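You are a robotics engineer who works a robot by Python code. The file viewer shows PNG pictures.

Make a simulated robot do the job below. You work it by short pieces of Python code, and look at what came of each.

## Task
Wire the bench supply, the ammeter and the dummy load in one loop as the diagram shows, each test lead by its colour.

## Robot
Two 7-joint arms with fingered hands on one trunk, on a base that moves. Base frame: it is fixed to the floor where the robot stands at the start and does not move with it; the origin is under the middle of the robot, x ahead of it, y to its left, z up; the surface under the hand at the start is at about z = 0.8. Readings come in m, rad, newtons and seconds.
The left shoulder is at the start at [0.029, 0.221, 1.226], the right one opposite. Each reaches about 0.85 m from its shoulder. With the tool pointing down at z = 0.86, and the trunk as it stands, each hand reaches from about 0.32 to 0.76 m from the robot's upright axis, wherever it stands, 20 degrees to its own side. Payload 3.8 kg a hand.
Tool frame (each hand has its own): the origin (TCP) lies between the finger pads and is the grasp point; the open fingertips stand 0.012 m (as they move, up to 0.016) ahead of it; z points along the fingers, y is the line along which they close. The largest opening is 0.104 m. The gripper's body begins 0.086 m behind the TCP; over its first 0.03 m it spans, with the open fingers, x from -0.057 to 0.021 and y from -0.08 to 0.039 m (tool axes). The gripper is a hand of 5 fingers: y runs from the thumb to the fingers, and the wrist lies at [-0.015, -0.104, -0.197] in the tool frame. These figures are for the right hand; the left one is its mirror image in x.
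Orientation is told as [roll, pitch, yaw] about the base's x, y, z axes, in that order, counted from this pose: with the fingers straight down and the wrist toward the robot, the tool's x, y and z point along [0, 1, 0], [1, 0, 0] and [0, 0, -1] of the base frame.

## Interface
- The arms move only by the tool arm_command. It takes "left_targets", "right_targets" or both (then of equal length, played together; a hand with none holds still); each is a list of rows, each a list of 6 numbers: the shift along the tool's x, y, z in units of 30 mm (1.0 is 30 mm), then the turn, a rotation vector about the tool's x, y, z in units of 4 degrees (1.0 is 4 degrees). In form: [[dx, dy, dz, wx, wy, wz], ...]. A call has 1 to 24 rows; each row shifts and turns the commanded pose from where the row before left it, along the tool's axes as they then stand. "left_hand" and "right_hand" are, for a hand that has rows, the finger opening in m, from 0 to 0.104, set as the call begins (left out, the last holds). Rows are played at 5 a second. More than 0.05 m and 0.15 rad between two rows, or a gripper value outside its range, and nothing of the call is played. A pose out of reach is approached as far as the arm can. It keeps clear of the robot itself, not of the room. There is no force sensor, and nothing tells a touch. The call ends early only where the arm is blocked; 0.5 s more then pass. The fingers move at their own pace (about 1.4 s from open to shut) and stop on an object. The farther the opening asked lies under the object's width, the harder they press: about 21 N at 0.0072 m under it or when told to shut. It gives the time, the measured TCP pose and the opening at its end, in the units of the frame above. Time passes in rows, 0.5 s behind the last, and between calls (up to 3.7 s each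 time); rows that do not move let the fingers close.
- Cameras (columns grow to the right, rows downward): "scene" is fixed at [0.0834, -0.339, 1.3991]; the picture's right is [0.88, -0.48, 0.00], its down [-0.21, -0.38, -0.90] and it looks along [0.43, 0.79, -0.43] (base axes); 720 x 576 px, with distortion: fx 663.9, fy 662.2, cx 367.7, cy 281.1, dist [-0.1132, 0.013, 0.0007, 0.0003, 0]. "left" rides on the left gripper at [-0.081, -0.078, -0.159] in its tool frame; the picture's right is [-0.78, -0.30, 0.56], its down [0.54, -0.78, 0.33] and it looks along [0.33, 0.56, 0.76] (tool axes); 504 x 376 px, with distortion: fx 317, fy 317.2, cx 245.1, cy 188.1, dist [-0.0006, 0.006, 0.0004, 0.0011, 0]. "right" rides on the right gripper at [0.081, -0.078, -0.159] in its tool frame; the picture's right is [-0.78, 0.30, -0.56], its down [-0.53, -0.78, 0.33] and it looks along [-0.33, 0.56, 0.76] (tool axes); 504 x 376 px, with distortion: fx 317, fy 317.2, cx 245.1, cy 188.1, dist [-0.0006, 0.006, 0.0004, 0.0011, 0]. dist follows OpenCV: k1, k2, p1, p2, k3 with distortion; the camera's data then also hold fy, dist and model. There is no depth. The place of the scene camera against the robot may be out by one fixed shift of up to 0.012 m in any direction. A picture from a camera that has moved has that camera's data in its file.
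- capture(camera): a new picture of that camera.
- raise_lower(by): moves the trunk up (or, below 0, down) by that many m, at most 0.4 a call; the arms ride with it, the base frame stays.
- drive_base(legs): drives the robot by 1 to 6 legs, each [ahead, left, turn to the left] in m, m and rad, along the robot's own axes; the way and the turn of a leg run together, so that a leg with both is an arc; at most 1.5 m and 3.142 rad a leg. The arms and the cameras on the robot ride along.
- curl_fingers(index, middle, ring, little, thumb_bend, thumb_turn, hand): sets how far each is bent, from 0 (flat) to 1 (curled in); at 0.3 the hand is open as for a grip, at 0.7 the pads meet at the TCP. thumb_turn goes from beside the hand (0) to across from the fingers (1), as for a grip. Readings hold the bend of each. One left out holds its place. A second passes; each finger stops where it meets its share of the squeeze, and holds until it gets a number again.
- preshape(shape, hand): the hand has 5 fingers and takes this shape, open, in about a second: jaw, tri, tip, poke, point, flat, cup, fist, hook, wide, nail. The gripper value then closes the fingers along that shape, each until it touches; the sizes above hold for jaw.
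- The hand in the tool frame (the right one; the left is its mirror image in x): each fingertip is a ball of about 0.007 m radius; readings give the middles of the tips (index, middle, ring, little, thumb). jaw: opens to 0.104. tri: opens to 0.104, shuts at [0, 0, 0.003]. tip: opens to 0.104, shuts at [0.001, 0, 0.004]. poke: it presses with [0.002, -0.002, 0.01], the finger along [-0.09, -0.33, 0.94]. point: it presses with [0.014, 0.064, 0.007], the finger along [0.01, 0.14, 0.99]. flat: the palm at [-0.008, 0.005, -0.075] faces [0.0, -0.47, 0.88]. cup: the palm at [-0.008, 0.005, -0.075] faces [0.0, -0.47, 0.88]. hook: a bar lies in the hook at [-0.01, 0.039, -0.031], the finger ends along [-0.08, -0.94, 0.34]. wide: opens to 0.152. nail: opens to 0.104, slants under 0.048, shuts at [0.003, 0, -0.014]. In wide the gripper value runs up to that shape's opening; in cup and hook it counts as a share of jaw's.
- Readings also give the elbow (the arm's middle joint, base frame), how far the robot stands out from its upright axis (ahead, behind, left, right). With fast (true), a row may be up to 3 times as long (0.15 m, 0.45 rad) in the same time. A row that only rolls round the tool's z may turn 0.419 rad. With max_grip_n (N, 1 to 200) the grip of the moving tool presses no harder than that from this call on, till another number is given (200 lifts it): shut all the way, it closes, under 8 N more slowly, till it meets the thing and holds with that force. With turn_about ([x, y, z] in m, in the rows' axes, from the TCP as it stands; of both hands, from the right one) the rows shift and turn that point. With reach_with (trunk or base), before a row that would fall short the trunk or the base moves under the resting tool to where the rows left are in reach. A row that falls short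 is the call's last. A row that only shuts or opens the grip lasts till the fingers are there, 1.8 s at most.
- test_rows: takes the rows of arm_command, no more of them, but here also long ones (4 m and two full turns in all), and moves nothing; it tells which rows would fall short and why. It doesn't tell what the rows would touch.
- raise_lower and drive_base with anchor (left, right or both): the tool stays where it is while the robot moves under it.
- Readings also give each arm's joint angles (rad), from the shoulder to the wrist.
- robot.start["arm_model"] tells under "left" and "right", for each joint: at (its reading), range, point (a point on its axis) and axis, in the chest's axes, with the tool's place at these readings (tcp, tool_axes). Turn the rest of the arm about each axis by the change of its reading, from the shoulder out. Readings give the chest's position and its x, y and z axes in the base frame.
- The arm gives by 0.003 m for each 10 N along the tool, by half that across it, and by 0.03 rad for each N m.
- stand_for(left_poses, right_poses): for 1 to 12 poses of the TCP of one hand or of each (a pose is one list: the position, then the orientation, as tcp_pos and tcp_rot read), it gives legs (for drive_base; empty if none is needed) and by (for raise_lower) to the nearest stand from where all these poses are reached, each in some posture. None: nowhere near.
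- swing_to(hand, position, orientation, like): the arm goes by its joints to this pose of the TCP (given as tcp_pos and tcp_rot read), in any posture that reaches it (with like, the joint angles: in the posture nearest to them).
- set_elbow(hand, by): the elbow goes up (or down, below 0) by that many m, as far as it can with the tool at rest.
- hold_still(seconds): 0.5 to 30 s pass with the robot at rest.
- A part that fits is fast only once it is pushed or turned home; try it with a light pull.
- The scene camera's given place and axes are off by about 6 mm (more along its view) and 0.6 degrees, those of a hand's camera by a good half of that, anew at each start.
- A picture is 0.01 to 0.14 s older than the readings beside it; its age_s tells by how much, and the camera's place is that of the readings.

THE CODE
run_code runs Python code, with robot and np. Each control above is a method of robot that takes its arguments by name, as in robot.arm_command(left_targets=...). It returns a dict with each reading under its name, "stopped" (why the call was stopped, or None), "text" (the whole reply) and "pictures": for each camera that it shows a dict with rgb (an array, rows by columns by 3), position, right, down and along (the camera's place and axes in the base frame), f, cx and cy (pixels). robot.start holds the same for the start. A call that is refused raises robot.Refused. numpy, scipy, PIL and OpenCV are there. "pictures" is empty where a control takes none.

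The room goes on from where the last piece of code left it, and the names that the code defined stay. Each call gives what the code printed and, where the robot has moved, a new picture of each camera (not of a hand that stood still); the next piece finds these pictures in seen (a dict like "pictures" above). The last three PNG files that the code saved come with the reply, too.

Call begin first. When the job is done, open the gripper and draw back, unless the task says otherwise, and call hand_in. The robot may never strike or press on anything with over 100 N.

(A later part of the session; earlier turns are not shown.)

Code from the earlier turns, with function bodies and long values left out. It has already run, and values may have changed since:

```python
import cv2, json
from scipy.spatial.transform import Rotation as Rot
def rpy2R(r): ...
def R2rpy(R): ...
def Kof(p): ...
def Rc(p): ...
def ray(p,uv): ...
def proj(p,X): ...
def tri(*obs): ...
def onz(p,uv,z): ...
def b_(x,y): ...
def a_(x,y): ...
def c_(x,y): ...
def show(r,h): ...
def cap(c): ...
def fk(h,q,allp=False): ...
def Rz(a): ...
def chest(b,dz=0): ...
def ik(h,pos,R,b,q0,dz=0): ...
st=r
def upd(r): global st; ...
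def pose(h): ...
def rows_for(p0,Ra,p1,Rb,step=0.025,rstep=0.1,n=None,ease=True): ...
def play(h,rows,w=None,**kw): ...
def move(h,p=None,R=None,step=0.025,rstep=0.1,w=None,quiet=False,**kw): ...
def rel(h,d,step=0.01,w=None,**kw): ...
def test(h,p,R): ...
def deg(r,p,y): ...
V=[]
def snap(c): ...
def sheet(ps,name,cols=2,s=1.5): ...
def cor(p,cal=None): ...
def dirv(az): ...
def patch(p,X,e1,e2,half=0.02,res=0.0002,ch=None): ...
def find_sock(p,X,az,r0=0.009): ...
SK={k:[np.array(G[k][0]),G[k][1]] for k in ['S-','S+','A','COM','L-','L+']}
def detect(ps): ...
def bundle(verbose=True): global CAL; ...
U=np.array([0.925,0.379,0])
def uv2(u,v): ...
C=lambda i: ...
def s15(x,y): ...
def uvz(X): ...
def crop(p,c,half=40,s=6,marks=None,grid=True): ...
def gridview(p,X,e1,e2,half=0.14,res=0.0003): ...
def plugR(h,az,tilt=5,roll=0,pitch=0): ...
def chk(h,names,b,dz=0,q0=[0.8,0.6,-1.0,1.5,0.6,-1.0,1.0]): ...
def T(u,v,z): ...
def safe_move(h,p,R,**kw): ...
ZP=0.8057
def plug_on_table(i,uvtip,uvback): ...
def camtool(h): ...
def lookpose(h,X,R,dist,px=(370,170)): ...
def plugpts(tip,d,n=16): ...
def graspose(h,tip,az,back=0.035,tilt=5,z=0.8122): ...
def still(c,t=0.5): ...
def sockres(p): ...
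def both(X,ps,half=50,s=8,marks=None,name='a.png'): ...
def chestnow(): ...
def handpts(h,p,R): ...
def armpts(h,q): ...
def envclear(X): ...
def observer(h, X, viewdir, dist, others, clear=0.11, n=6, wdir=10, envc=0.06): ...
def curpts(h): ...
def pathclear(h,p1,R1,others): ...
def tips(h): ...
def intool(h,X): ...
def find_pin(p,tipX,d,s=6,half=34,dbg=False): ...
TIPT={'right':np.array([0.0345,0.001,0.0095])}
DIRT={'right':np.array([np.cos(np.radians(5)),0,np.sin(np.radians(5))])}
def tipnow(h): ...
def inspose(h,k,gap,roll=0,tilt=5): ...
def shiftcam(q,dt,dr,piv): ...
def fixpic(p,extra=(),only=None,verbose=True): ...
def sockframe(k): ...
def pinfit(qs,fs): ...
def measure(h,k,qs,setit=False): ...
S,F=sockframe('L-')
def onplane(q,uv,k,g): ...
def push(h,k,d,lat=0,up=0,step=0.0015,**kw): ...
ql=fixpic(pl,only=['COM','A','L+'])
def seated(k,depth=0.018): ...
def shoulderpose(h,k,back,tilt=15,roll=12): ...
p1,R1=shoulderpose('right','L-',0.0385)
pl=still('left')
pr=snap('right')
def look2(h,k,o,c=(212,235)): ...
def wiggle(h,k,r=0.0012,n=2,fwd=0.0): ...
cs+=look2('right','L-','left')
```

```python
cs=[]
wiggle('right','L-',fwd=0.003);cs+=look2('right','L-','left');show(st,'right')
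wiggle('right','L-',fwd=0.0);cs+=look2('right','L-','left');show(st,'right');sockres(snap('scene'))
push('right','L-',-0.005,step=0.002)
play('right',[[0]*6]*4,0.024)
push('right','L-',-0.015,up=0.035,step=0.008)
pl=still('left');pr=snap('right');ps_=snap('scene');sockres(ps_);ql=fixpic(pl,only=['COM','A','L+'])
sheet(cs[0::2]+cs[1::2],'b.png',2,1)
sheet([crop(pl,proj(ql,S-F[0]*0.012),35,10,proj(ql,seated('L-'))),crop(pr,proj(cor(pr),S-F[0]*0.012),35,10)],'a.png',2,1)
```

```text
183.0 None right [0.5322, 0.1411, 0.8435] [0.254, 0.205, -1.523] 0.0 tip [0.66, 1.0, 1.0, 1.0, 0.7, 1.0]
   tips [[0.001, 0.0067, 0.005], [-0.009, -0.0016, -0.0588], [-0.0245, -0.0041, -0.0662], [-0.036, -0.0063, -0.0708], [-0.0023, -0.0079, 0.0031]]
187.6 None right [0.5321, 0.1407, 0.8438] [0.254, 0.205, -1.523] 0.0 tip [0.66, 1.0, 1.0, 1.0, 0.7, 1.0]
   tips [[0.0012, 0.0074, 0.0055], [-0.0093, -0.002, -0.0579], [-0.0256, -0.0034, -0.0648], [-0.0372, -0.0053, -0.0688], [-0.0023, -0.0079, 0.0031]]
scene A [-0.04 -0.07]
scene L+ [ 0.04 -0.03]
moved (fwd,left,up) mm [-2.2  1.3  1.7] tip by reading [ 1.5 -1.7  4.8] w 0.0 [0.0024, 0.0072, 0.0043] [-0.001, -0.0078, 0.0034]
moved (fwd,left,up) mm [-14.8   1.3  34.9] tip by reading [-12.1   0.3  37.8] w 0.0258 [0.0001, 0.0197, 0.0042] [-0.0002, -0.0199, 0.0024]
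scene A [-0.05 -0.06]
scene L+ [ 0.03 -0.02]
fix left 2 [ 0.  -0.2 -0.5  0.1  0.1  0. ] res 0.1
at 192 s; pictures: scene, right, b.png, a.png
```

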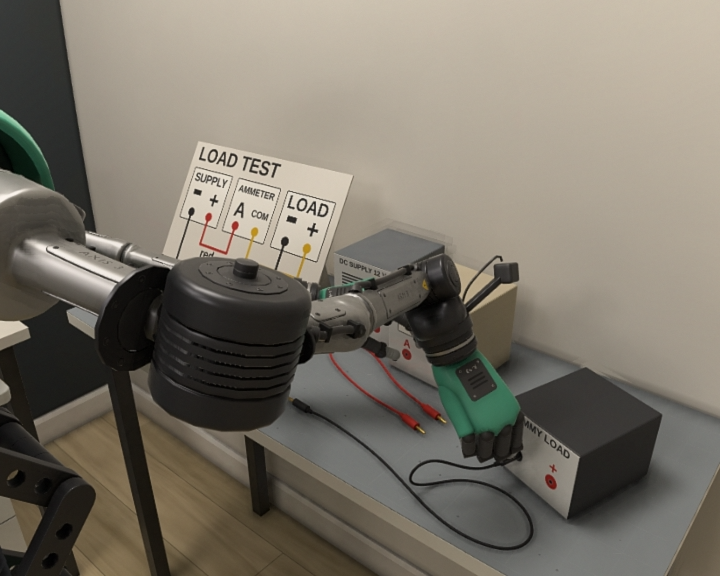

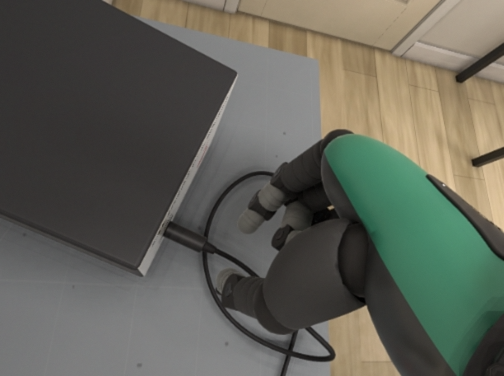

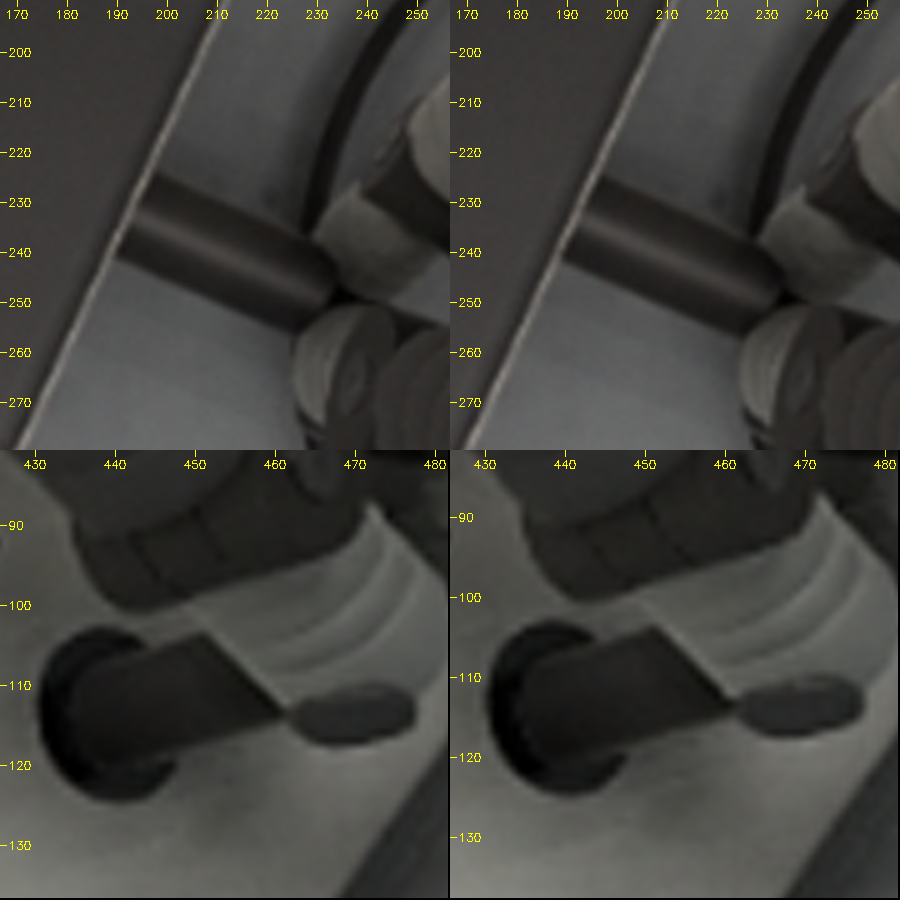

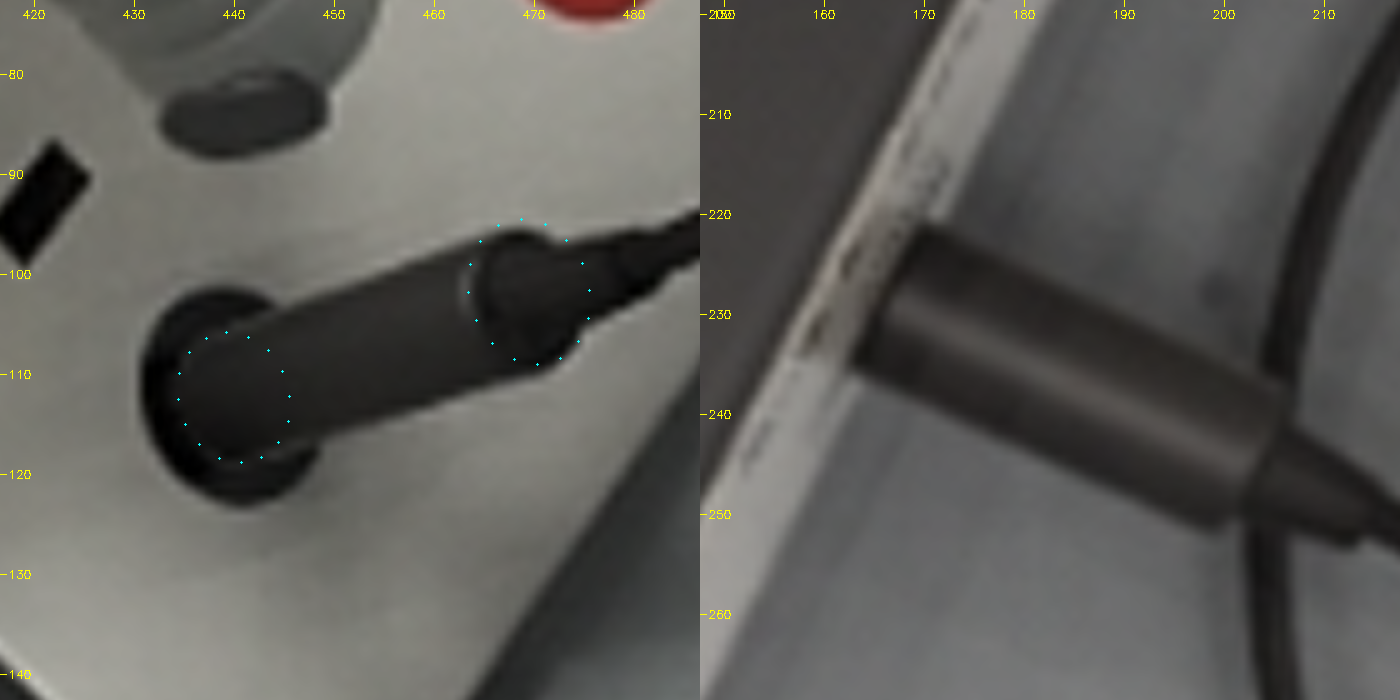

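```python
def go(h,p,R,**kw):
    o='left' if h=='right' else 'right';c=pathclear(h,np.array(p),R,curpts(o));print('clear',c)
    if c[0]<kw.pop('env',0.04) or c[1]<kw.pop('oth',0.09): print('NOT MOVED: clearance');return False
    return safe_move(h,p,R,**kw)
go('left',T(0.50,0.36,0.96),deg(-20,-25,-5)) and go('left',T(0.46,0.62,0.96),deg(-45,-5,25))
push('right','L-',-0.02,up=0.04,step=0.015)
upd(robot.preshape(shape='tri',hand='right'))
tip=np.array([0.371,0.437,ZP]);az=109
gp,gR=graspose('right',tip,az)
safe_move('right',T(0.52,0.1,0.92),plugR('right',55),w=0.024) and safe_move('right',gp+[0,0,0.07],gR) and safe_move('right',gp+[0,0,0.03],gR,step=0.015)
pr=still('right');qr=fixpic(pr);f=find_pin(qr,tip,dirv(az));print(f)
sheet([crop(pr,proj(qr,tip-dirv(az)*0.02),50,8,[f['tip'],f['base']])],'a.png',1,1)
```

```text
clear (np.float64(0.07), np.float64(0.178))
left at [0.3246 0.5225 0.9595] [-20.1 -25.2  -4.8] err 0.0015 0.005 w 0.0302 q [0.976, 0.632, -1.401, 2.122, 0.147, -0.799, 1.325]
clear (np.float64(0.155), np.float64(0.365))
left at [0.1907 0.7494 0.9597] [-45.1  -4.8  25.1] err 0.0016 0.005 w 0.0302 q [0.707, 1.6, -1.199, 2.388, 0.319, -0.229, 1.892]
moved (fwd,left,up) mm [-20.1  -0.2  41.1] tip by reading [-31.9   0.   79.1] w 0.0258 [0.0001, 0.0197, 0.0042] [-0.0002, -0.0199, 0.0024]
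right at [0.4435 0.2907 0.9191] [  4.8  -0.2 -35.2] err 0.0015 0.005 w 0.0217 q [0.977, 1.349, -1.197, 2.143, 0.653, -1.517, 1.897]
right at [0.3822 0.4032 0.881 ] [ 5.  -0.1 19.1] err 0.0013 0.003 w 0.0218 q [0.894, 1.332, -1.267, 2.241, 0.574, -0.981, 1.265]
right at [0.3843 0.4029 0.8437] [ 5.  -0.1 19. ] err 0.0024 0.002 w 0.0221 q [0.826, 1.281, -1.297, 2.162, 0.468, -0.922, 1.309]
fix right 2 [ 0.8 -0.2 -0.5 -0.2  0.3 -0.3] res 0.3
{'tip': array([160.4143, 234.4151]), 'base': array([185.5492, 247.1554]), 'mid': array([173.3454, 240.9696]), 'ax': array([-0.892 , -0.4521]), 'w': np.float64(6.3067433403848145)}
at 206 s; pictures: scene, right, left, a.png
```

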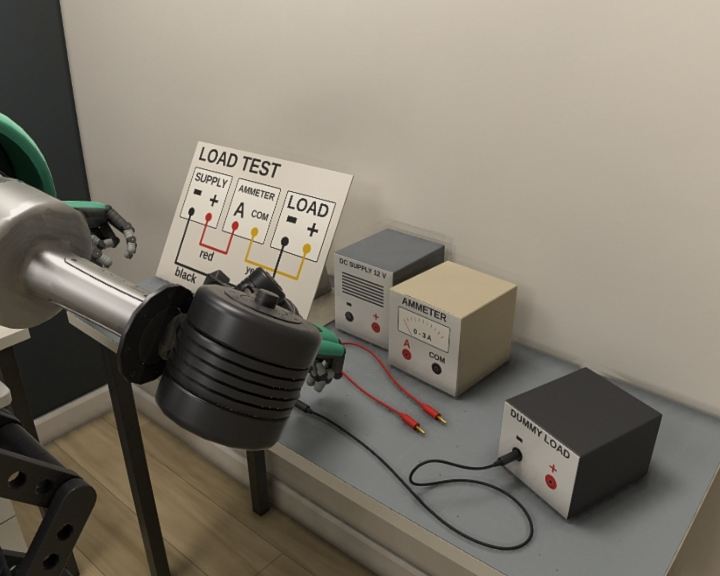

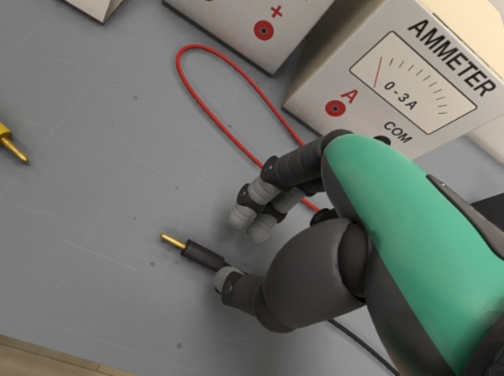

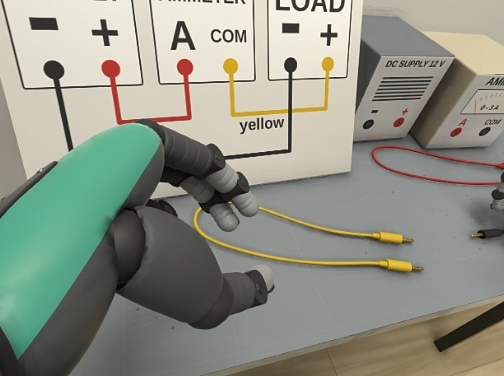

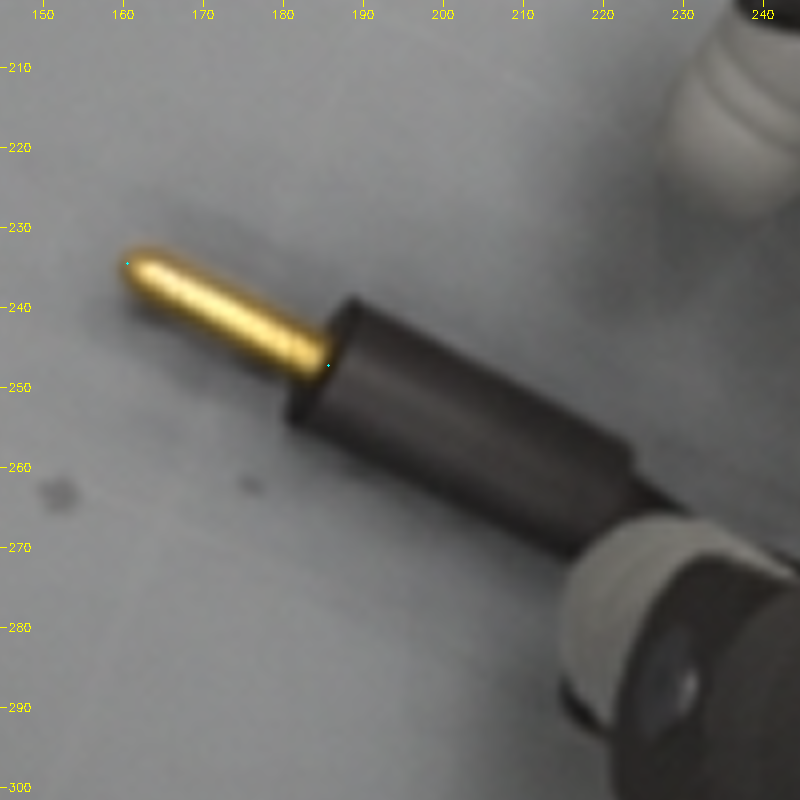

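```python
def locate(h,tip,az):
    p=still(h);q=cor(p);q['fixed']=0;f=find_pin(q,tip,dirv(az))
    t=onz(q,f['tip'],ZP);b=onz(q,f['mid']-f['ax']*12,ZP);d=t-b;a=np.degrees(np.arctan2(d[1],d[0]))
    print('tip',t,'az %.1f'%a,'pin len %.4f'%np.linalg.norm(onz(q,f['base'],ZP)-t),'px',f['tip'].round(1),'tool',intool(h,t));return t,a,p,f
def descend(h,tip,az,back=0.0345):
    tip,az,p,f=locate(h,tip,az)
    gp,gR=graspose(h,tip,az,back);move(h,gp+[0,0,0.006],gR,step=0.008,rstep=0.04)
    tip,a2,p,f=locate(h,tip,az)
    gp,gR=graspose(h,tip,az,back);d=gp-pose(h)[0];rel(h,d,step=0.002)
    tip,a2,p,f=locate(h,tip,az);print(st[h+'_fingertips'],pose(h)[0]);return tip,az,p
tip,az,pr=descend('right',tip,az)
sheet([crop(pr,(230,245),50,8)],'a.png',1,1)
```

```text
tip [0.3685 0.4432 0.8057] az 109.2 pin len 0.0187 px [160.3 234.4] tool [ 0.0396 -0.0017  0.0419]
right at [0.3789 0.4099 0.8169] [ 5.1  0.1 19.4] err 0.0017 0.004 w 0.0221 q [0.803, 1.222, -1.344, 2.105, 0.389, -0.897, 1.351]
tip [0.3683 0.4432 0.8057] az 109.2 pin len 0.0188 px [186.5 226.3] tool [0.0339 0.001  0.0143]
right moved [ 0.0003  0.0011 -0.0038] asked [ 0.0007  0.0004 -0.0047] w 0.0221
tip [0.3677 0.4435 0.8057] az 109.3 pin len 0.0189 px [189.5 224.8] tool [ 0.0338 -0.      0.0104]
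[[0.0072, 0.0183, 0.0038], [-0.0085, 0.0193, 0.0041], [-0.0245, -0.0063, -0.0548], [-0.0366, -0.0073, -0.0618], [0.0002, -0.02, 0.0026]] [0.3793 0.4109 0.8131]
at 210 s; pictures: scene, right, a.png
```

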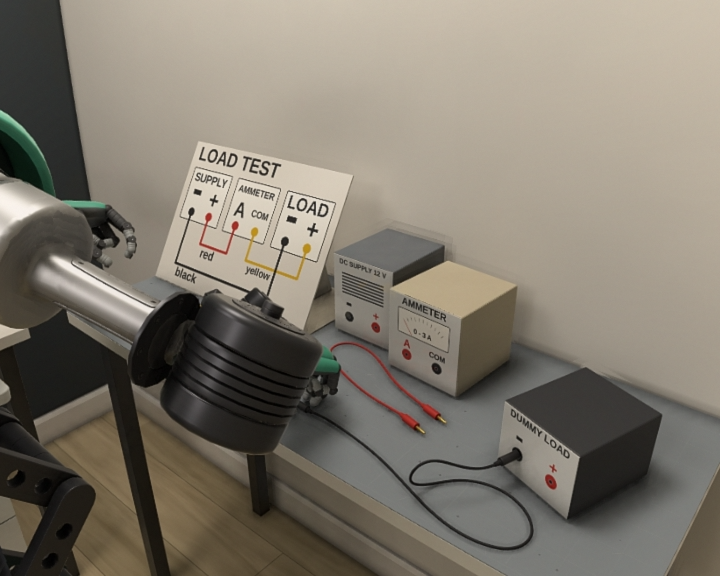

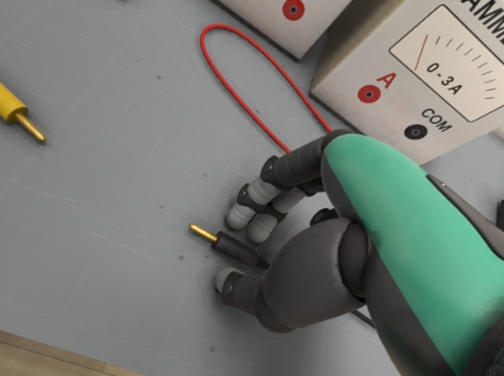

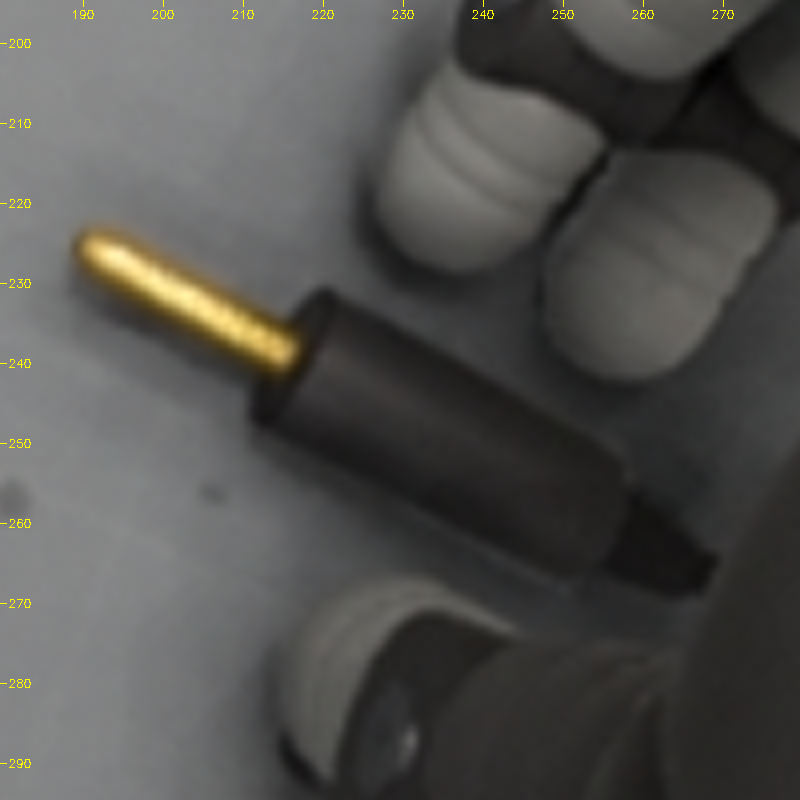

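```python
rel('right',[0,0,-0.0007])
play('right',[[0]*6]*6,0.0,max_grip_n=14)
rel('right',[0,0,0.016],step=0.004)
pr=still('right');TIPT['right']=np.array([0.0335,0.0008,0.0092]);f=find_pin(pr,*tipnow('right'));print(f,st['right_width'])
if f is not None and np.linalg.norm(f['tip']-[189,225])<3:
    rel('right',[0,0,0.04],step=0.012)
    p1,R1=inspose('right','S-',0.05,roll=20)
    print(pathclear('right',p1+[0,0,0.015],R1,curpts('left')))
    safe_move('right',T(0.55,0.30,0.875),plugR('right',50,5,10),step=0.012,rstep=0.07) and safe_move('right',p1+[0,0,0.01],R1,step=0.012,rstep=0.07)
    pr=still('right');print(find_pin(pr,*tipnow('right')))
```

```text
right moved [0. 0. 0.] asked [ 0.      0.     -0.0007] w 0.0221
right moved [0.0014 0.0004 0.0147] asked [0.    0.    0.016] w 0.0051
{'tip': array([189.173 , 225.1019]), 'base': array([216.4267, 240.2313]), 'mid': array([203.2516, 232.9174]), 'ax': array([-0.8743, -0.4854]), 'w': np.float64(6.505474515775352)} 0.0051
right moved [-0.0025 -0.0006  0.0425] asked [0.   0.   0.04] w 0.0051
(np.float64(0.057), np.float64(0.292))
right at [0.397  0.4863 0.8741] [  4.9   9.9 -40.3] err 0.0022 0.006 w 0.0043 q [0.944, 0.693, -1.171, 1.861, 0.602, -1.82, 2.103]
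right at [0.4601 0.5394 0.8546] [  5.1  20.2 -67.3] err 0.0034 0.005 w 0.004 q [0.998, 0.417, -1.04, 1.346, 0.684, -1.784, 2.323]
None
at 222 s; pictures: scene, right
```

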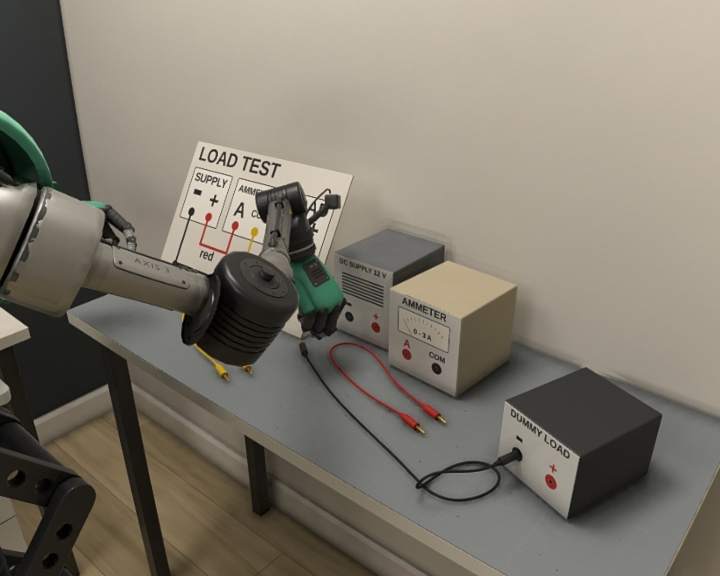

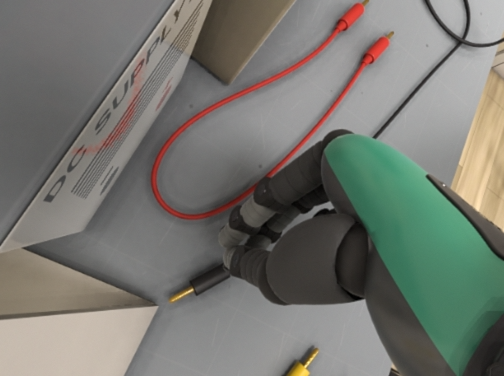

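```python
ps_=snap('scene')
ids=[v['id'] for v in V if v['cam']=='right'][-3:]
sheet([crop(V[ids[1]],(232,240),45,8),crop(ps_,(465,470),60,6)],'a.png',2,1)
show(st,'right')
q=cor(ps_)
pl_=[(497,463),(470,461),(440,467),(420,478),(417,487),(425,485),(440,474),(470,468),(495,472),(499,483),(485,497),(455,500),(430,492),(415,478),(380,440),(335,398),(306,358)]
X=np.array([onz(q,uv,0.803) for uv in pl_]);print(np.array([uvz(x) for x in X]).round(3),np.linalg.norm(np.diff(X,axis=0),axis=1).sum())
```

```text
221.8 None right [0.46, 0.5393, 0.8542] [0.089, 0.35, -1.175] 0.0001 tri [0.69, 0.71, 0.95, 0.96, 0.7, 1.0]
   tips [[0.0087, 0.005, 0.005], [-0.0095, 0.0037, 0.0039], [-0.0248, -0.0069, -0.0559], [-0.0363, -0.0088, -0.0619], [0.001, -0.0048, 0.0026]]
[[ 0.585 -0.051  0.803]
 [ 0.566 -0.02   0.803]
 [ 0.531  0.004  0.803]
 [ 0.497  0.012  0.803]
 [ 0.481  0.005  0.803]
 [ 0.491 -0.     0.803]
 [ 0.52  -0.004  0.803]
 [ 0.554 -0.028  0.803]
 [ 0.568 -0.057  0.803]
 [ 0.553 -0.072  0.803]
 [ 0.52  -0.071  0.803]
 [ 0.492 -0.045  0.803]
 [ 0.484 -0.013  0.803]
 [ 0.493  0.017  0.803]
 [ 0.524  0.1    0.803]
 [ 0.557  0.214  0.803]
 [ 0.61   0.327  0.803]] 0.734140411779449
at 222 s; pictures: a.png
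```

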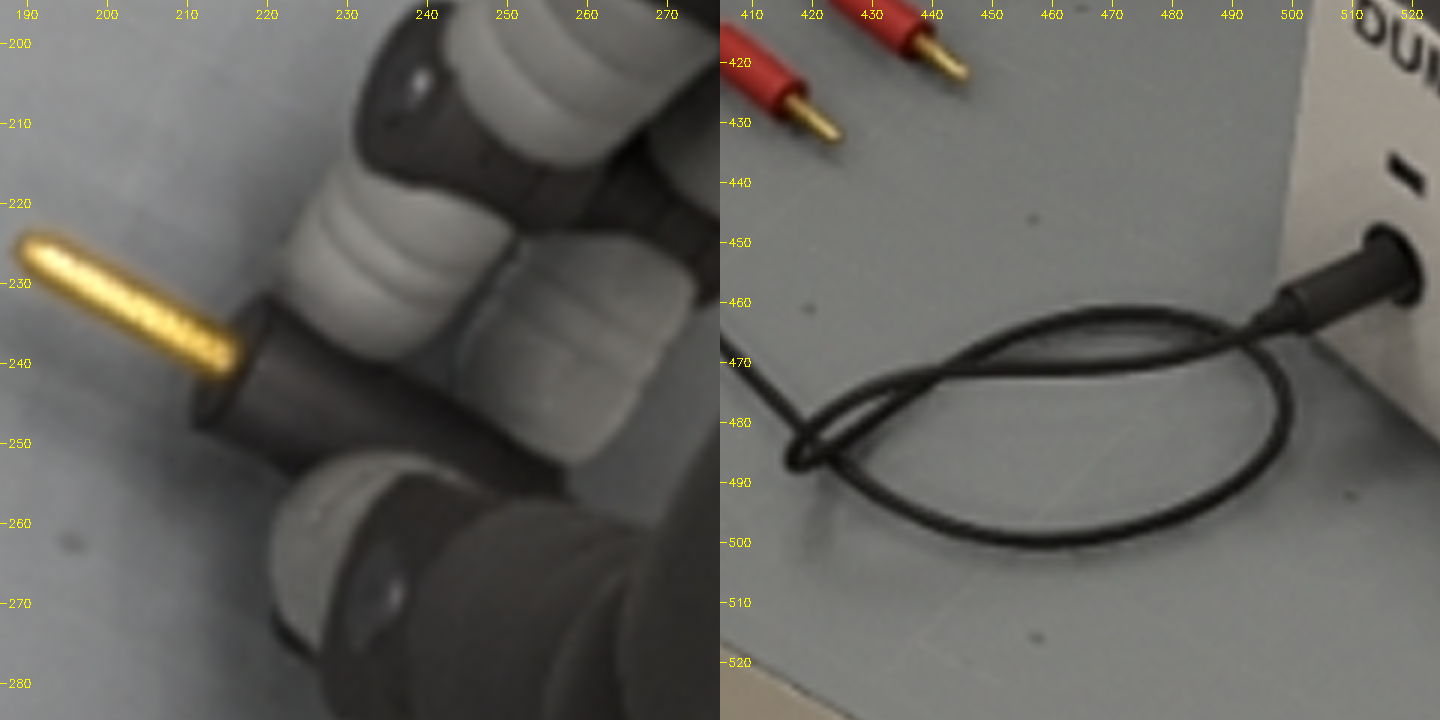

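```python
q=cor(pr);t=onz(q,(170,301.5),ZP);b_2=onz(q,(222,275),ZP);d=t-b_2;az=np.degrees(np.arctan2(d[1],d[0]));tip=t;print(uvz(t),az)
for uv in [(222,208),(200,217),(240,198),(260,186)]: print('red',uvz(onz(q,uv,0.802)))
gp,gR=graspose('right',tip,az,0.0345,tilt=3);print(uvz(gp),[uvz(gp+gR@np.array(x)).round(3) for x in ([0.009,0.02,0.004],[-0.009,0.02,0.004],[0,-0.02,0.003])])
print([round(envclear(x),3) for x in handpts('right',gp,gR)])
go('right',gp+[0,0,0.03]-U*0.01,gR,w=0.022,step=0.012,rstep=0.08,env=0.025)
tip,az,p,f=locate('right',tip,az)
sheet([crop(p,(205,240),70,6,[f['tip'],f['base']])],'a.png',1,1)
```

```text
[0.6424 0.3746 0.8057] 73.63005080643627
red [0.6401 0.2992 0.802 ]
red [0.6517 0.3134 0.802 ]
red [0.6311 0.2852 0.802 ]
red [0.6209 0.2682 0.802 ]
[0.6207 0.3475 0.8122] [array([0.642, 0.342, 0.809]), array([0.631, 0.328, 0.808]), array([0.605, 0.36 , 0.809])]
[np.float64(0.007), np.float64(0.051), np.float64(0.094), np.float64(0.072), np.float64(0.143), np.float64(0.202), np.float64(0.134), np.float64(0.144)]
clear (np.float64(0.037), np.float64(0.211))
right at [0.434  0.5517 0.8441] [  2.7   0.1 -16.1] err 0.0025 0.007 w 0.0234 q [1.051, 0.532, -1.367, 1.63, 0.422, -1.574, 1.784]
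tip [0.4532 0.59   0.8057] az 75.7 pin len 0.0187 px [166.  221.6] tool [0.0401 0.0077 0.0407]
at 225 s; pictures: scene, right, a.png
```

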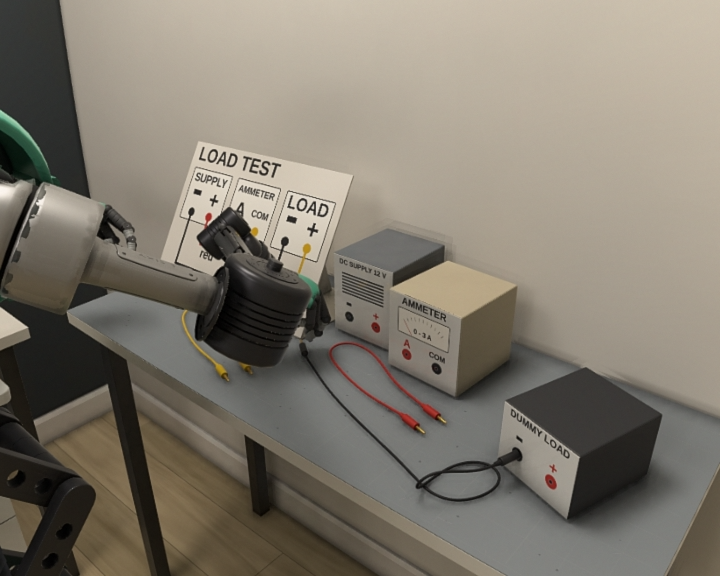

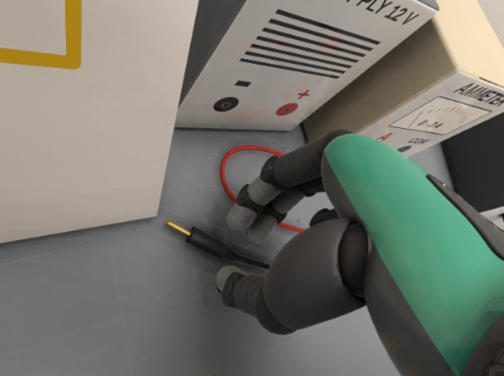

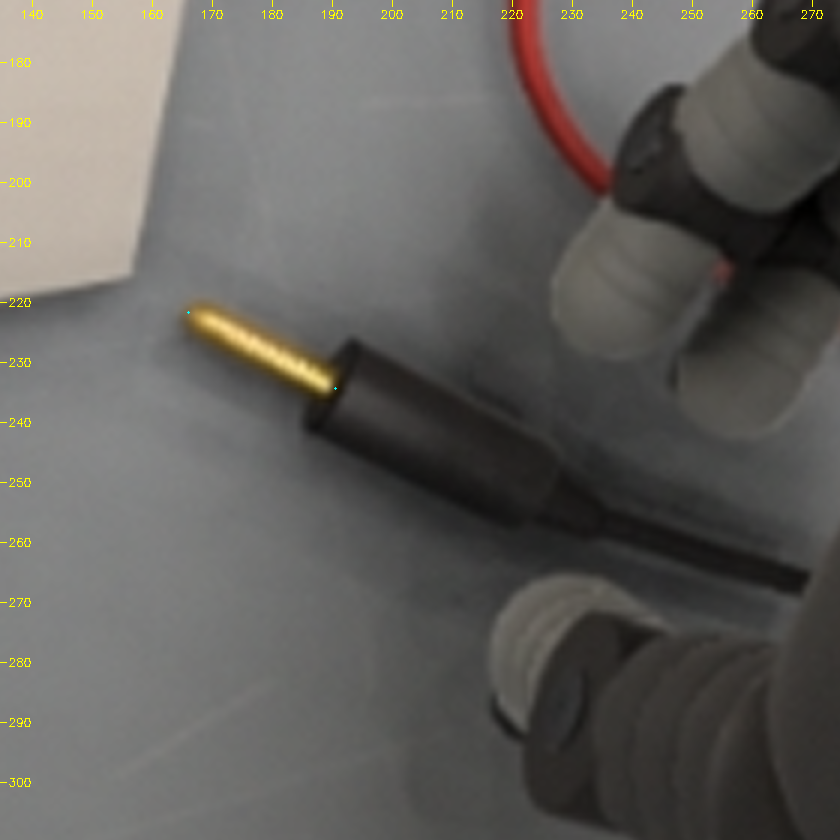

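```python
def shiftpx(pa,pb,c,half=16):
    x,y=int(c[0]),int(c[1]);A=cv2.cvtColor(pa['rgb'],cv2.COLOR_RGB2GRAY).astype(np.float32);B=cv2.cvtColor(pb['rgb'],cv2.COLOR_RGB2GRAY).astype(np.float32)
    Tm=A[y-half:y+half,x-half:x+half];W=np.array([[1,0,x-half],[0,1,y-half]],np.float32)
    try: _,W=cv2.findTransformECC(Tm,B,W,cv2.MOTION_TRANSLATION,(3,100,1e-5),None,1)
    except cv2.error: return np.array([np.nan]*2)
    return W[:,2]-[x-half,y-half]
def descend(h,tip,az,back=0.0335,tilt=3):
    gp,gR=graspose(h,tip,az,back,tilt);move(h,gp+[0,0,0.007],gR,step=0.008,rstep=0.04)
    tip,a2,p,f=locate(h,tip,az)
    gp,gR=graspose(h,tip,az,back,tilt);d=gp+[0,0,0.002]-pose(h)[0];rel(h,d,step=0.002)
    tip,a2,p,f=locate(h,tip,az);return tip,az,p,f
def touchdown(h,tip,p,f,n=5):
    q=cor(p);e=proj(q,tip+[0,0,0.001])-proj(q,tip);tot=0
    for i in range(n):
        play(h,rows_for(*pose(h),pose(h)[0]-[0,0,0.001],pose(h)[1]));p2=still(h);s=shiftpx(p,p2,f['mid']+f['ax']*4);m=s@e/(e@e);tot+=1-m
        print('down 1 mm: moved %.2f'%m,s.round(2),'z',pose(h)[0][2],np.array(st[h+'_fingertips'])[[0,1,4],2]);p=p2
        if m<0.5 and tot>1.0: break
    return p
tip,az,p,f=descend('right',tip,az)
p=touchdown('right',tip,p,f)
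tip,a2,p,f=locate('right',tip,az)
sheet([crop(p,(230,245),50,8)],'a.png',1,1)
```

```text
right at [0.4445 0.5574 0.8188] [  3.    0.3 -14.4] err 0.0006 0.006 w 0.0234 q [1.028, 0.504, -1.379, 1.539, 0.396, -1.482, 1.758]
tip [0.453  0.5896 0.8057] az 75.7 pin len 0.0187 px [186.2 228. ] tool [ 0.0323 -0.      0.0146]
right moved [-0.0002 -0.001  -0.0038] asked [-0.0001 -0.0006 -0.0043] w 0.0234
tip [0.453  0.5886 0.8057] az 75.8 pin len 0.0190 px [187.8 224.6] tool [0.0325 0.0002 0.0104]
down 1 mm: moved 1.60 [ 1.21 -0.49] z 0.8125 [0.0043 0.0041 0.0028]
down 1 mm: moved 0.20 [0.23 0.05] z 0.8121 [0.0043 0.0041 0.0028]
down 1 mm: moved -0.27 [-0.78 -0.69] z 0.8127 [0.0043 0.0044 0.0028]
tip [0.4544 0.5893 0.8057] az 76.0 pin len 0.0190 px [188.7 224.2] tool [0.034  0.0018 0.0089]
at 232 s; pictures: scene, right, a.png
```

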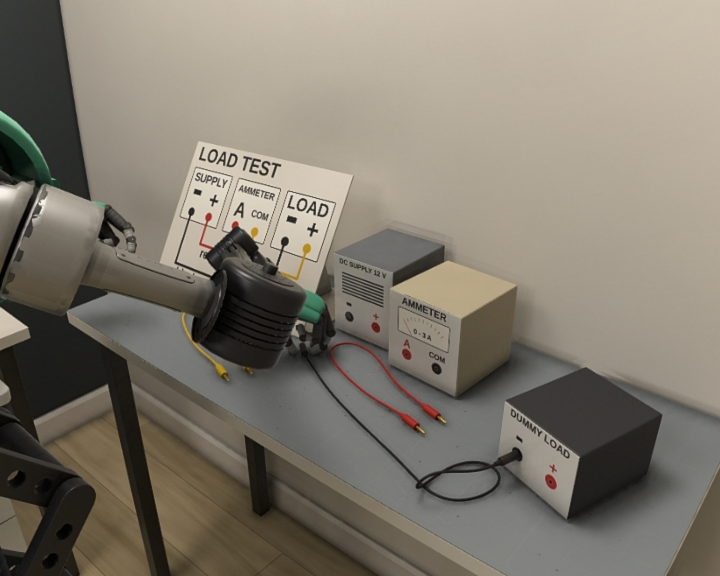

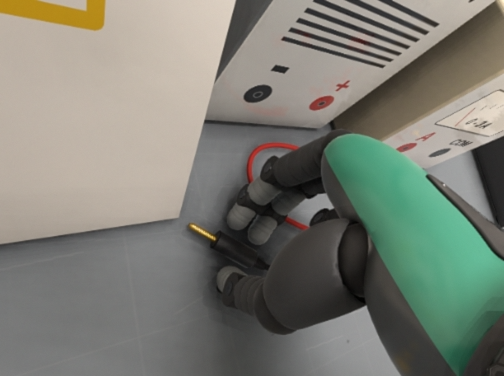

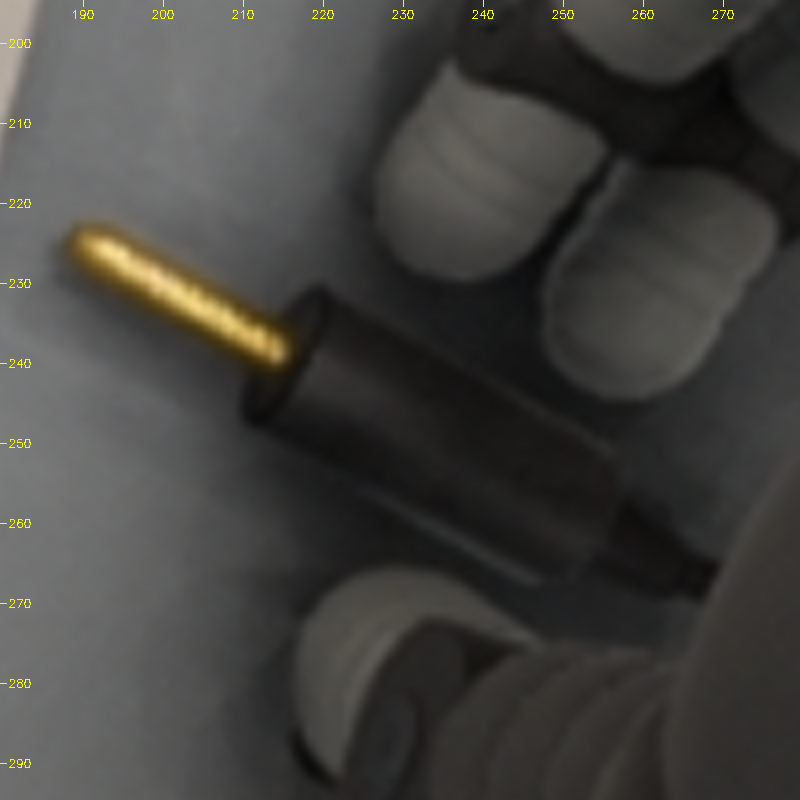

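```python
play('right',[[0]*6]*6,0.0,max_grip_n=10)
p0=still('right');show(st,'right')
rel('right',[0,0,0.012],step=0.003)
p1=still('right');show(st,'right');p2=still('right',4);show(st,'right')
for p in (p0,p1,p2): print(find_pin(p,*tipnow('right')))
sheet([crop(p,(228,240),42,7) for p in (p0,p1,p2)],'a.png',3,1)
```

```text
234.4 None right [0.4441, 0.5562, 0.8125] [0.055, 0.002, -0.252] 0.0078 tri [0.68, 0.68, 1.0, 1.0, 0.67, 1.0]
   tips [[0.0087, 0.0098, 0.0048], [-0.0091, 0.0103, 0.0038], [-0.0255, -0.0057, -0.0652], [-0.0359, -0.0064, -0.0698], [0.0001, -0.0109, 0.0033]]
right moved [0.0011 0.     0.01  ] asked [0.    0.    0.012] w 0.0078
236.3 None right [0.4453, 0.556, 0.8222] [0.053, 0.001, -0.251] 0.0078 tri [0.68, 0.68, 1.0, 1.0, 0.67, 1.0]
   tips [[0.0087, 0.0098, 0.0048], [-0.0091, 0.0103, 0.0038], [-0.0246, -0.0038, -0.0663], [-0.0366, -0.0056, -0.0713], [0.0001, -0.0109, 0.0033]]
240.3 None right [0.4453, 0.5561, 0.8222] [0.053, 0.001, -0.251] 0.008 tri [0.69, 0.68, 1.0, 1.0, 0.67, 1.0]
   tips [[0.0079, 0.0102, 0.0027], [-0.0091, 0.0103, 0.0038], [-0.0246, -0.0038, -0.0663], [-0.0366, -0.0056, -0.0713], [-0.0003, -0.0109, 0.003]]
{'tip': array([188.709 , 223.8157]), 'base': array([215.5636, 239.68  ]), 'mid': array([202.2371, 231.8074]), 'ax': array([-0.861 , -0.5086]), 'w': np.float64(6.634089827855206)}
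{'tip': array([188.7705, 223.6073]), 'base': array([215.2943, 239.8233]), 'mid': array([202.2437, 231.8445]), 'ax': array([-0.8532, -0.5216]), 'w': np.float64(6.698941500116206)}
{'tip': array([188.7284, 224.8516]), 'base': array([215.6625, 240.6773]), 'mid': array([202.3705, 232.8673]), 'ax': array([-0.8622, -0.5066]), 'w': np.float64(6.699460391837638)}
at 240 s; pictures: scene, right, a.png
```

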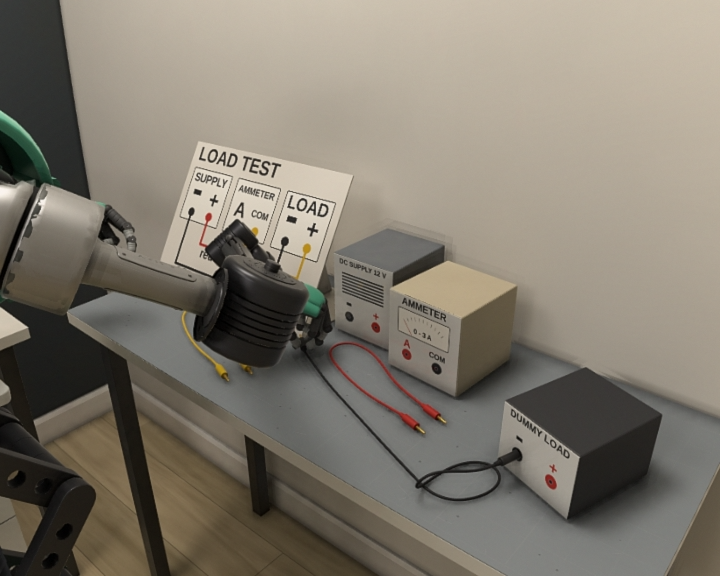

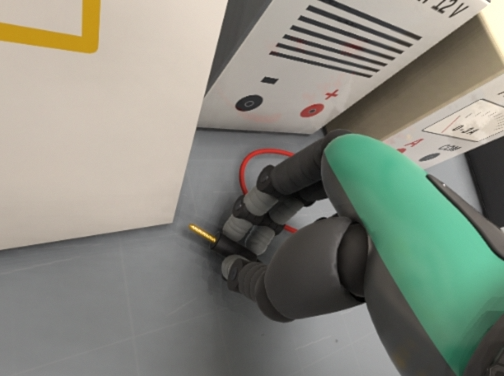

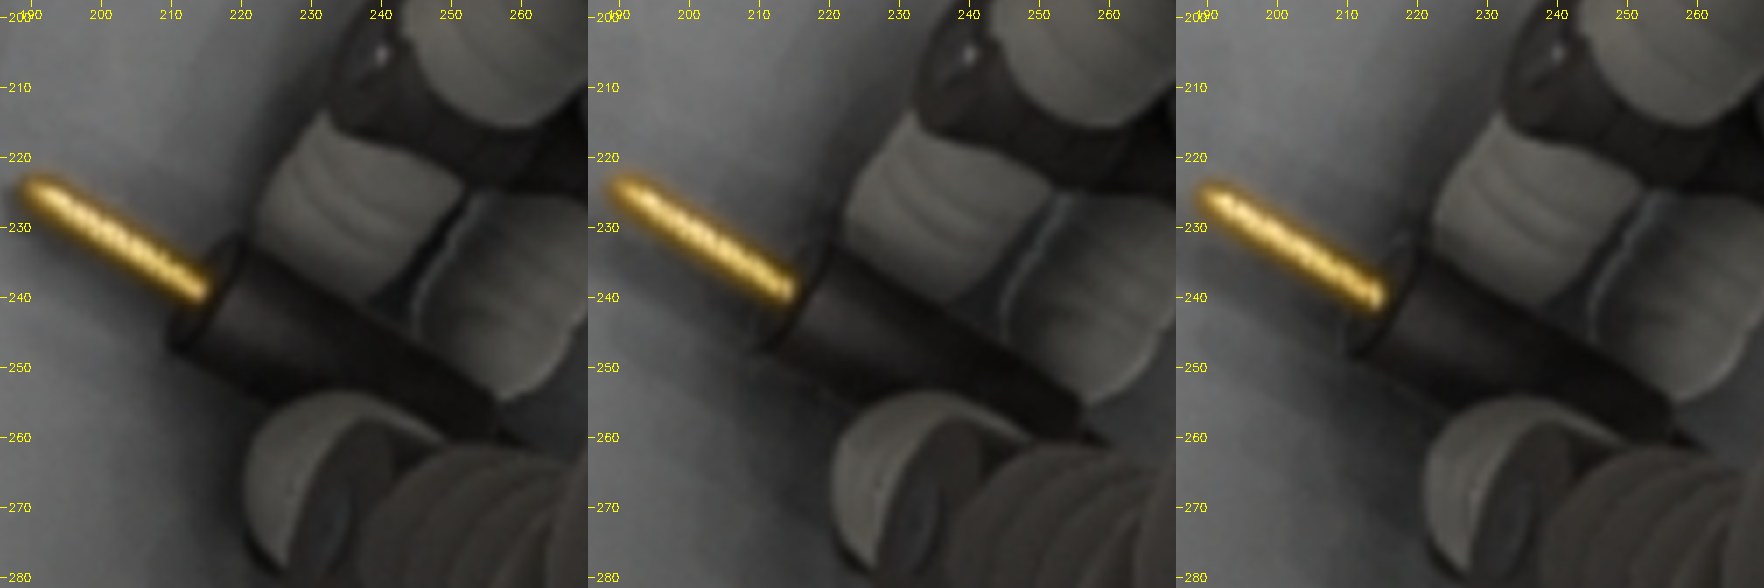

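```python
TIPT['right']=np.array([0.0335,0.0008,0.0080]);DIRT['right']=np.array([np.cos(np.radians(3)),0.015,np.sin(np.radians(3))]);DIRT['right']/=np.linalg.norm(DIRT['right'])
def carry(h,p1,R1,n=3,ref=None,tol=2.5,**kw):
    p0,Ra=pose(h);rv=Rot.from_matrix(Ra.T@R1).as_rotvec()
    t=test(h,p1,R1)
    if not t.startswith('every'): print('NOT MOVED',t[:300]);return False
    for i in range(1,n+1):
        move(h,p0+(p1-p0)*i/n,Ra@Rot.from_rotvec(rv*i/n).as_matrix(),quiet=True,**{**dict(step=0.012,rstep=0.07),**kw})
        p=snap(h);f=find_pin(p,*tipnow(h))
        print('  leg',i,uvz(pose(h)[0]).round(3),'w',st[h+'_width'],None if f is None else (f['tip'].round(1),f['ax'].round(2)))
        if f is None or (ref is not None and np.linalg.norm(f['tip']-ref)>tol): print('  plug shifted');return False
    return True
p1,R1=inspose('right','S-',0.014,roll=20,tilt=3)
q,e,mg,P=ik('right',p1,R1,st['robot x, y, heading'],np.array(st['right_joint angles']));oth=np.vstack([armpts('right',q)[2],curpts('right')])
print([round(envclear(x),3) for x in handpts('right',p1,R1)])
def vdir(k,side,th,el):
    a=np.radians(SK[k][1]-22.28+180-side*th);return (np.cos(a)*np.cos(np.radians(el)),np.sin(a)*np.cos(np.radians(el)),np.sin(np.radians(el)))
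ob=observer('left',SK['S-'][0],vdir('S-',1,50,22),0.28,oth,wdir=25)
print(test('left',ob['p'],ob['R'])[:300],pathclear('left',ob['p'],ob['R'],oth))
```

```text
[np.float64(0.041), np.float64(0.062), np.float64(0.065), np.float64(0.051), np.float64(0.08), np.float64(0.136), np.float64(0.052), np.float64(0.074)]
cost 7.82 tcp [0.68  0.549 0.985] rpy [ 45. -32. -48.] cam [0.49  0.583 0.985] D 0.373 px [462.  56.] env 0.058 oth 0.108 dir [-0.6   0.7   0.39] q [ 1.13  0.92 -1.43  1.82 -0.41 -0.3   1.  ]
every row is in reach
left fingertips at the last pose, as now bent (base frame): [[0.435, 0.745, 0.988], [0.44, 0.758, 0.999], [0.382, 0.776, 1.029], [0.379, 0.784, 1.039], [0.411, 0.78, 0.97]] (np.float64(0.058), np.float64(0.108))
at 240 s; pictures: scene
```

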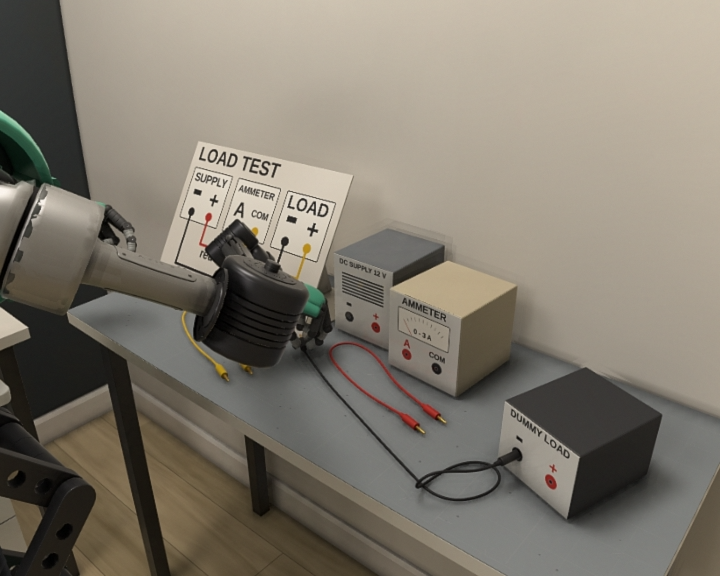

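```python
pm,Rm=inspose('right','S-',0.05,roll=20,tilt=3)
ref=np.array([188.7,224.8])
ok=carry('right',pose('right')[0]+[0,0,0.02]-U*0.005,pose('right')[1],1,ref) and carry('right',pm,Rm,3,ref) and carry('right',p1,R1,2,ref)
ob=observer('left',SK['S-'][0],vdir('S-',1,48,20),0.28,curpts('right'),wdir=25,n=10,envc=0.05)
print(test('left',ob['p'],ob['R'])[:300],pathclear('left',ob['p'],ob['R'],curpts('right')))
```

```text
leg 1 [0.616 0.347 0.844] w 0.008 (array([188.9, 224.9]), array([-0.86, -0.51]))
  leg 1 [0.621 0.339 0.844] w 0.008 (array([188.7, 224.8]), array([-0.86, -0.51]))
  leg 2 [0.627 0.327 0.845] w 0.0079 (array([188.4, 224.3]), array([-0.86, -0.51]))
  leg 3 [0.634 0.322 0.846] w 0.0079 (array([188.5, 224.5]), array([-0.85, -0.52]))
  leg 1 [0.649 0.323 0.847] w 0.008 (array([188.1, 224.6]), array([-0.86, -0.51]))
  leg 2 [0.667 0.32  0.846] w 0.008 None
  plug shifted
cost 1.11 tcp [0.693 0.479 0.989] rpy [ 67. -23. -65.] cam [0.515 0.541 0.944] D 0.314 px [453.  59.] env 0.049 oth 0.110 dir [-0.64  0.69  0.33] q [ 1.07  0.72 -1.41  1.7  -0.8  -0.31  0.93]
every row is in reach
left fingertips at the last pose, as now bent (base frame): [[0.47, 0.683, 0.989], [0.473, 0.692, 1.004], [0.412, 0.709, 1.028], [0.408, 0.714, 1.039], [0.453, 0.725, 0.979]] (np.float64(0.049), np.float64(0.11))
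at 248 s; pictures: scene, right
```

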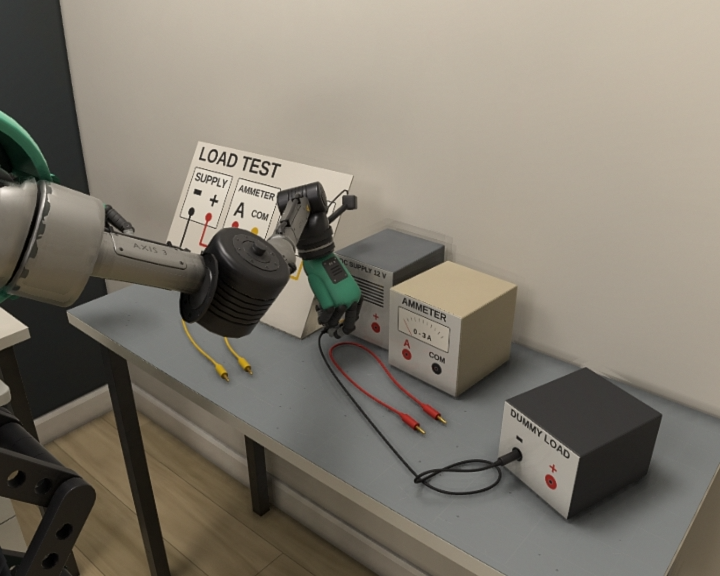

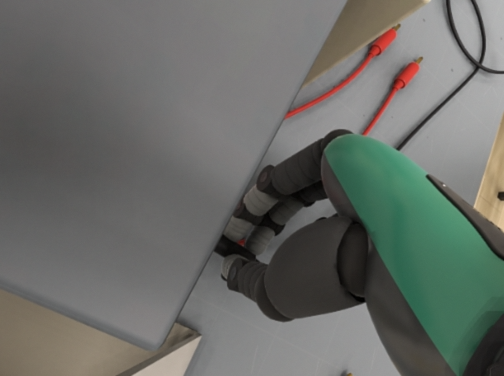

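```python
lp=ob['p']+T(-0.02,0.02,0.0)
go('left',lp+T(-0.06,0.03,0),ob['R'],step=0.02) and go('left',lp,ob['R'],step=0.012)
pl=still('left');pr=snap('right');ql=fixpic(pl);S,F=sockframe('S-');t,d=tipnow('right');f=find_pin(ql,t,d);print(f,(F@(t-S)*1000))
sheet([crop(pl,proj(ql,S-F[0]*0.01),30,12,[proj(ql,S),proj(ql,t)]+([f['tip']] if f else []))],'a.png',2,1)
```

```text
clear (np.float64(0.119), np.float64(0.164))
left at [0.366  0.7197 0.9887] [ 67.4 -23.1 -65.3] err 0.0027 0.010 w 0.0302 q [0.864, 0.993, -1.302, 2.035, -0.876, -0.344, 0.92]
clear (np.float64(0.067), np.float64(0.126))
left at [0.4342 0.7194 0.9901] [ 66.6 -22.9 -64.4] err 0.0024 0.008 w 0.0302 q [0.983, 0.806, -1.332, 1.805, -0.749, -0.291, 0.846]
fix left 1 [ 0.3  0.5  0.3  0.1 -0.2  0.3] res 0.1
{'tip': array([448.0454,  46.6546]), 'base': array([455.3179,  31.2118]), 'mid': array([451.766,  38.754]), 'ax': array([-0.4261,  0.9047]), 'w': np.float64(4.956644887620223)} [-13.9739  -1.3875  -0.278 ]
at 255 s; pictures: scene, left, a.png
```

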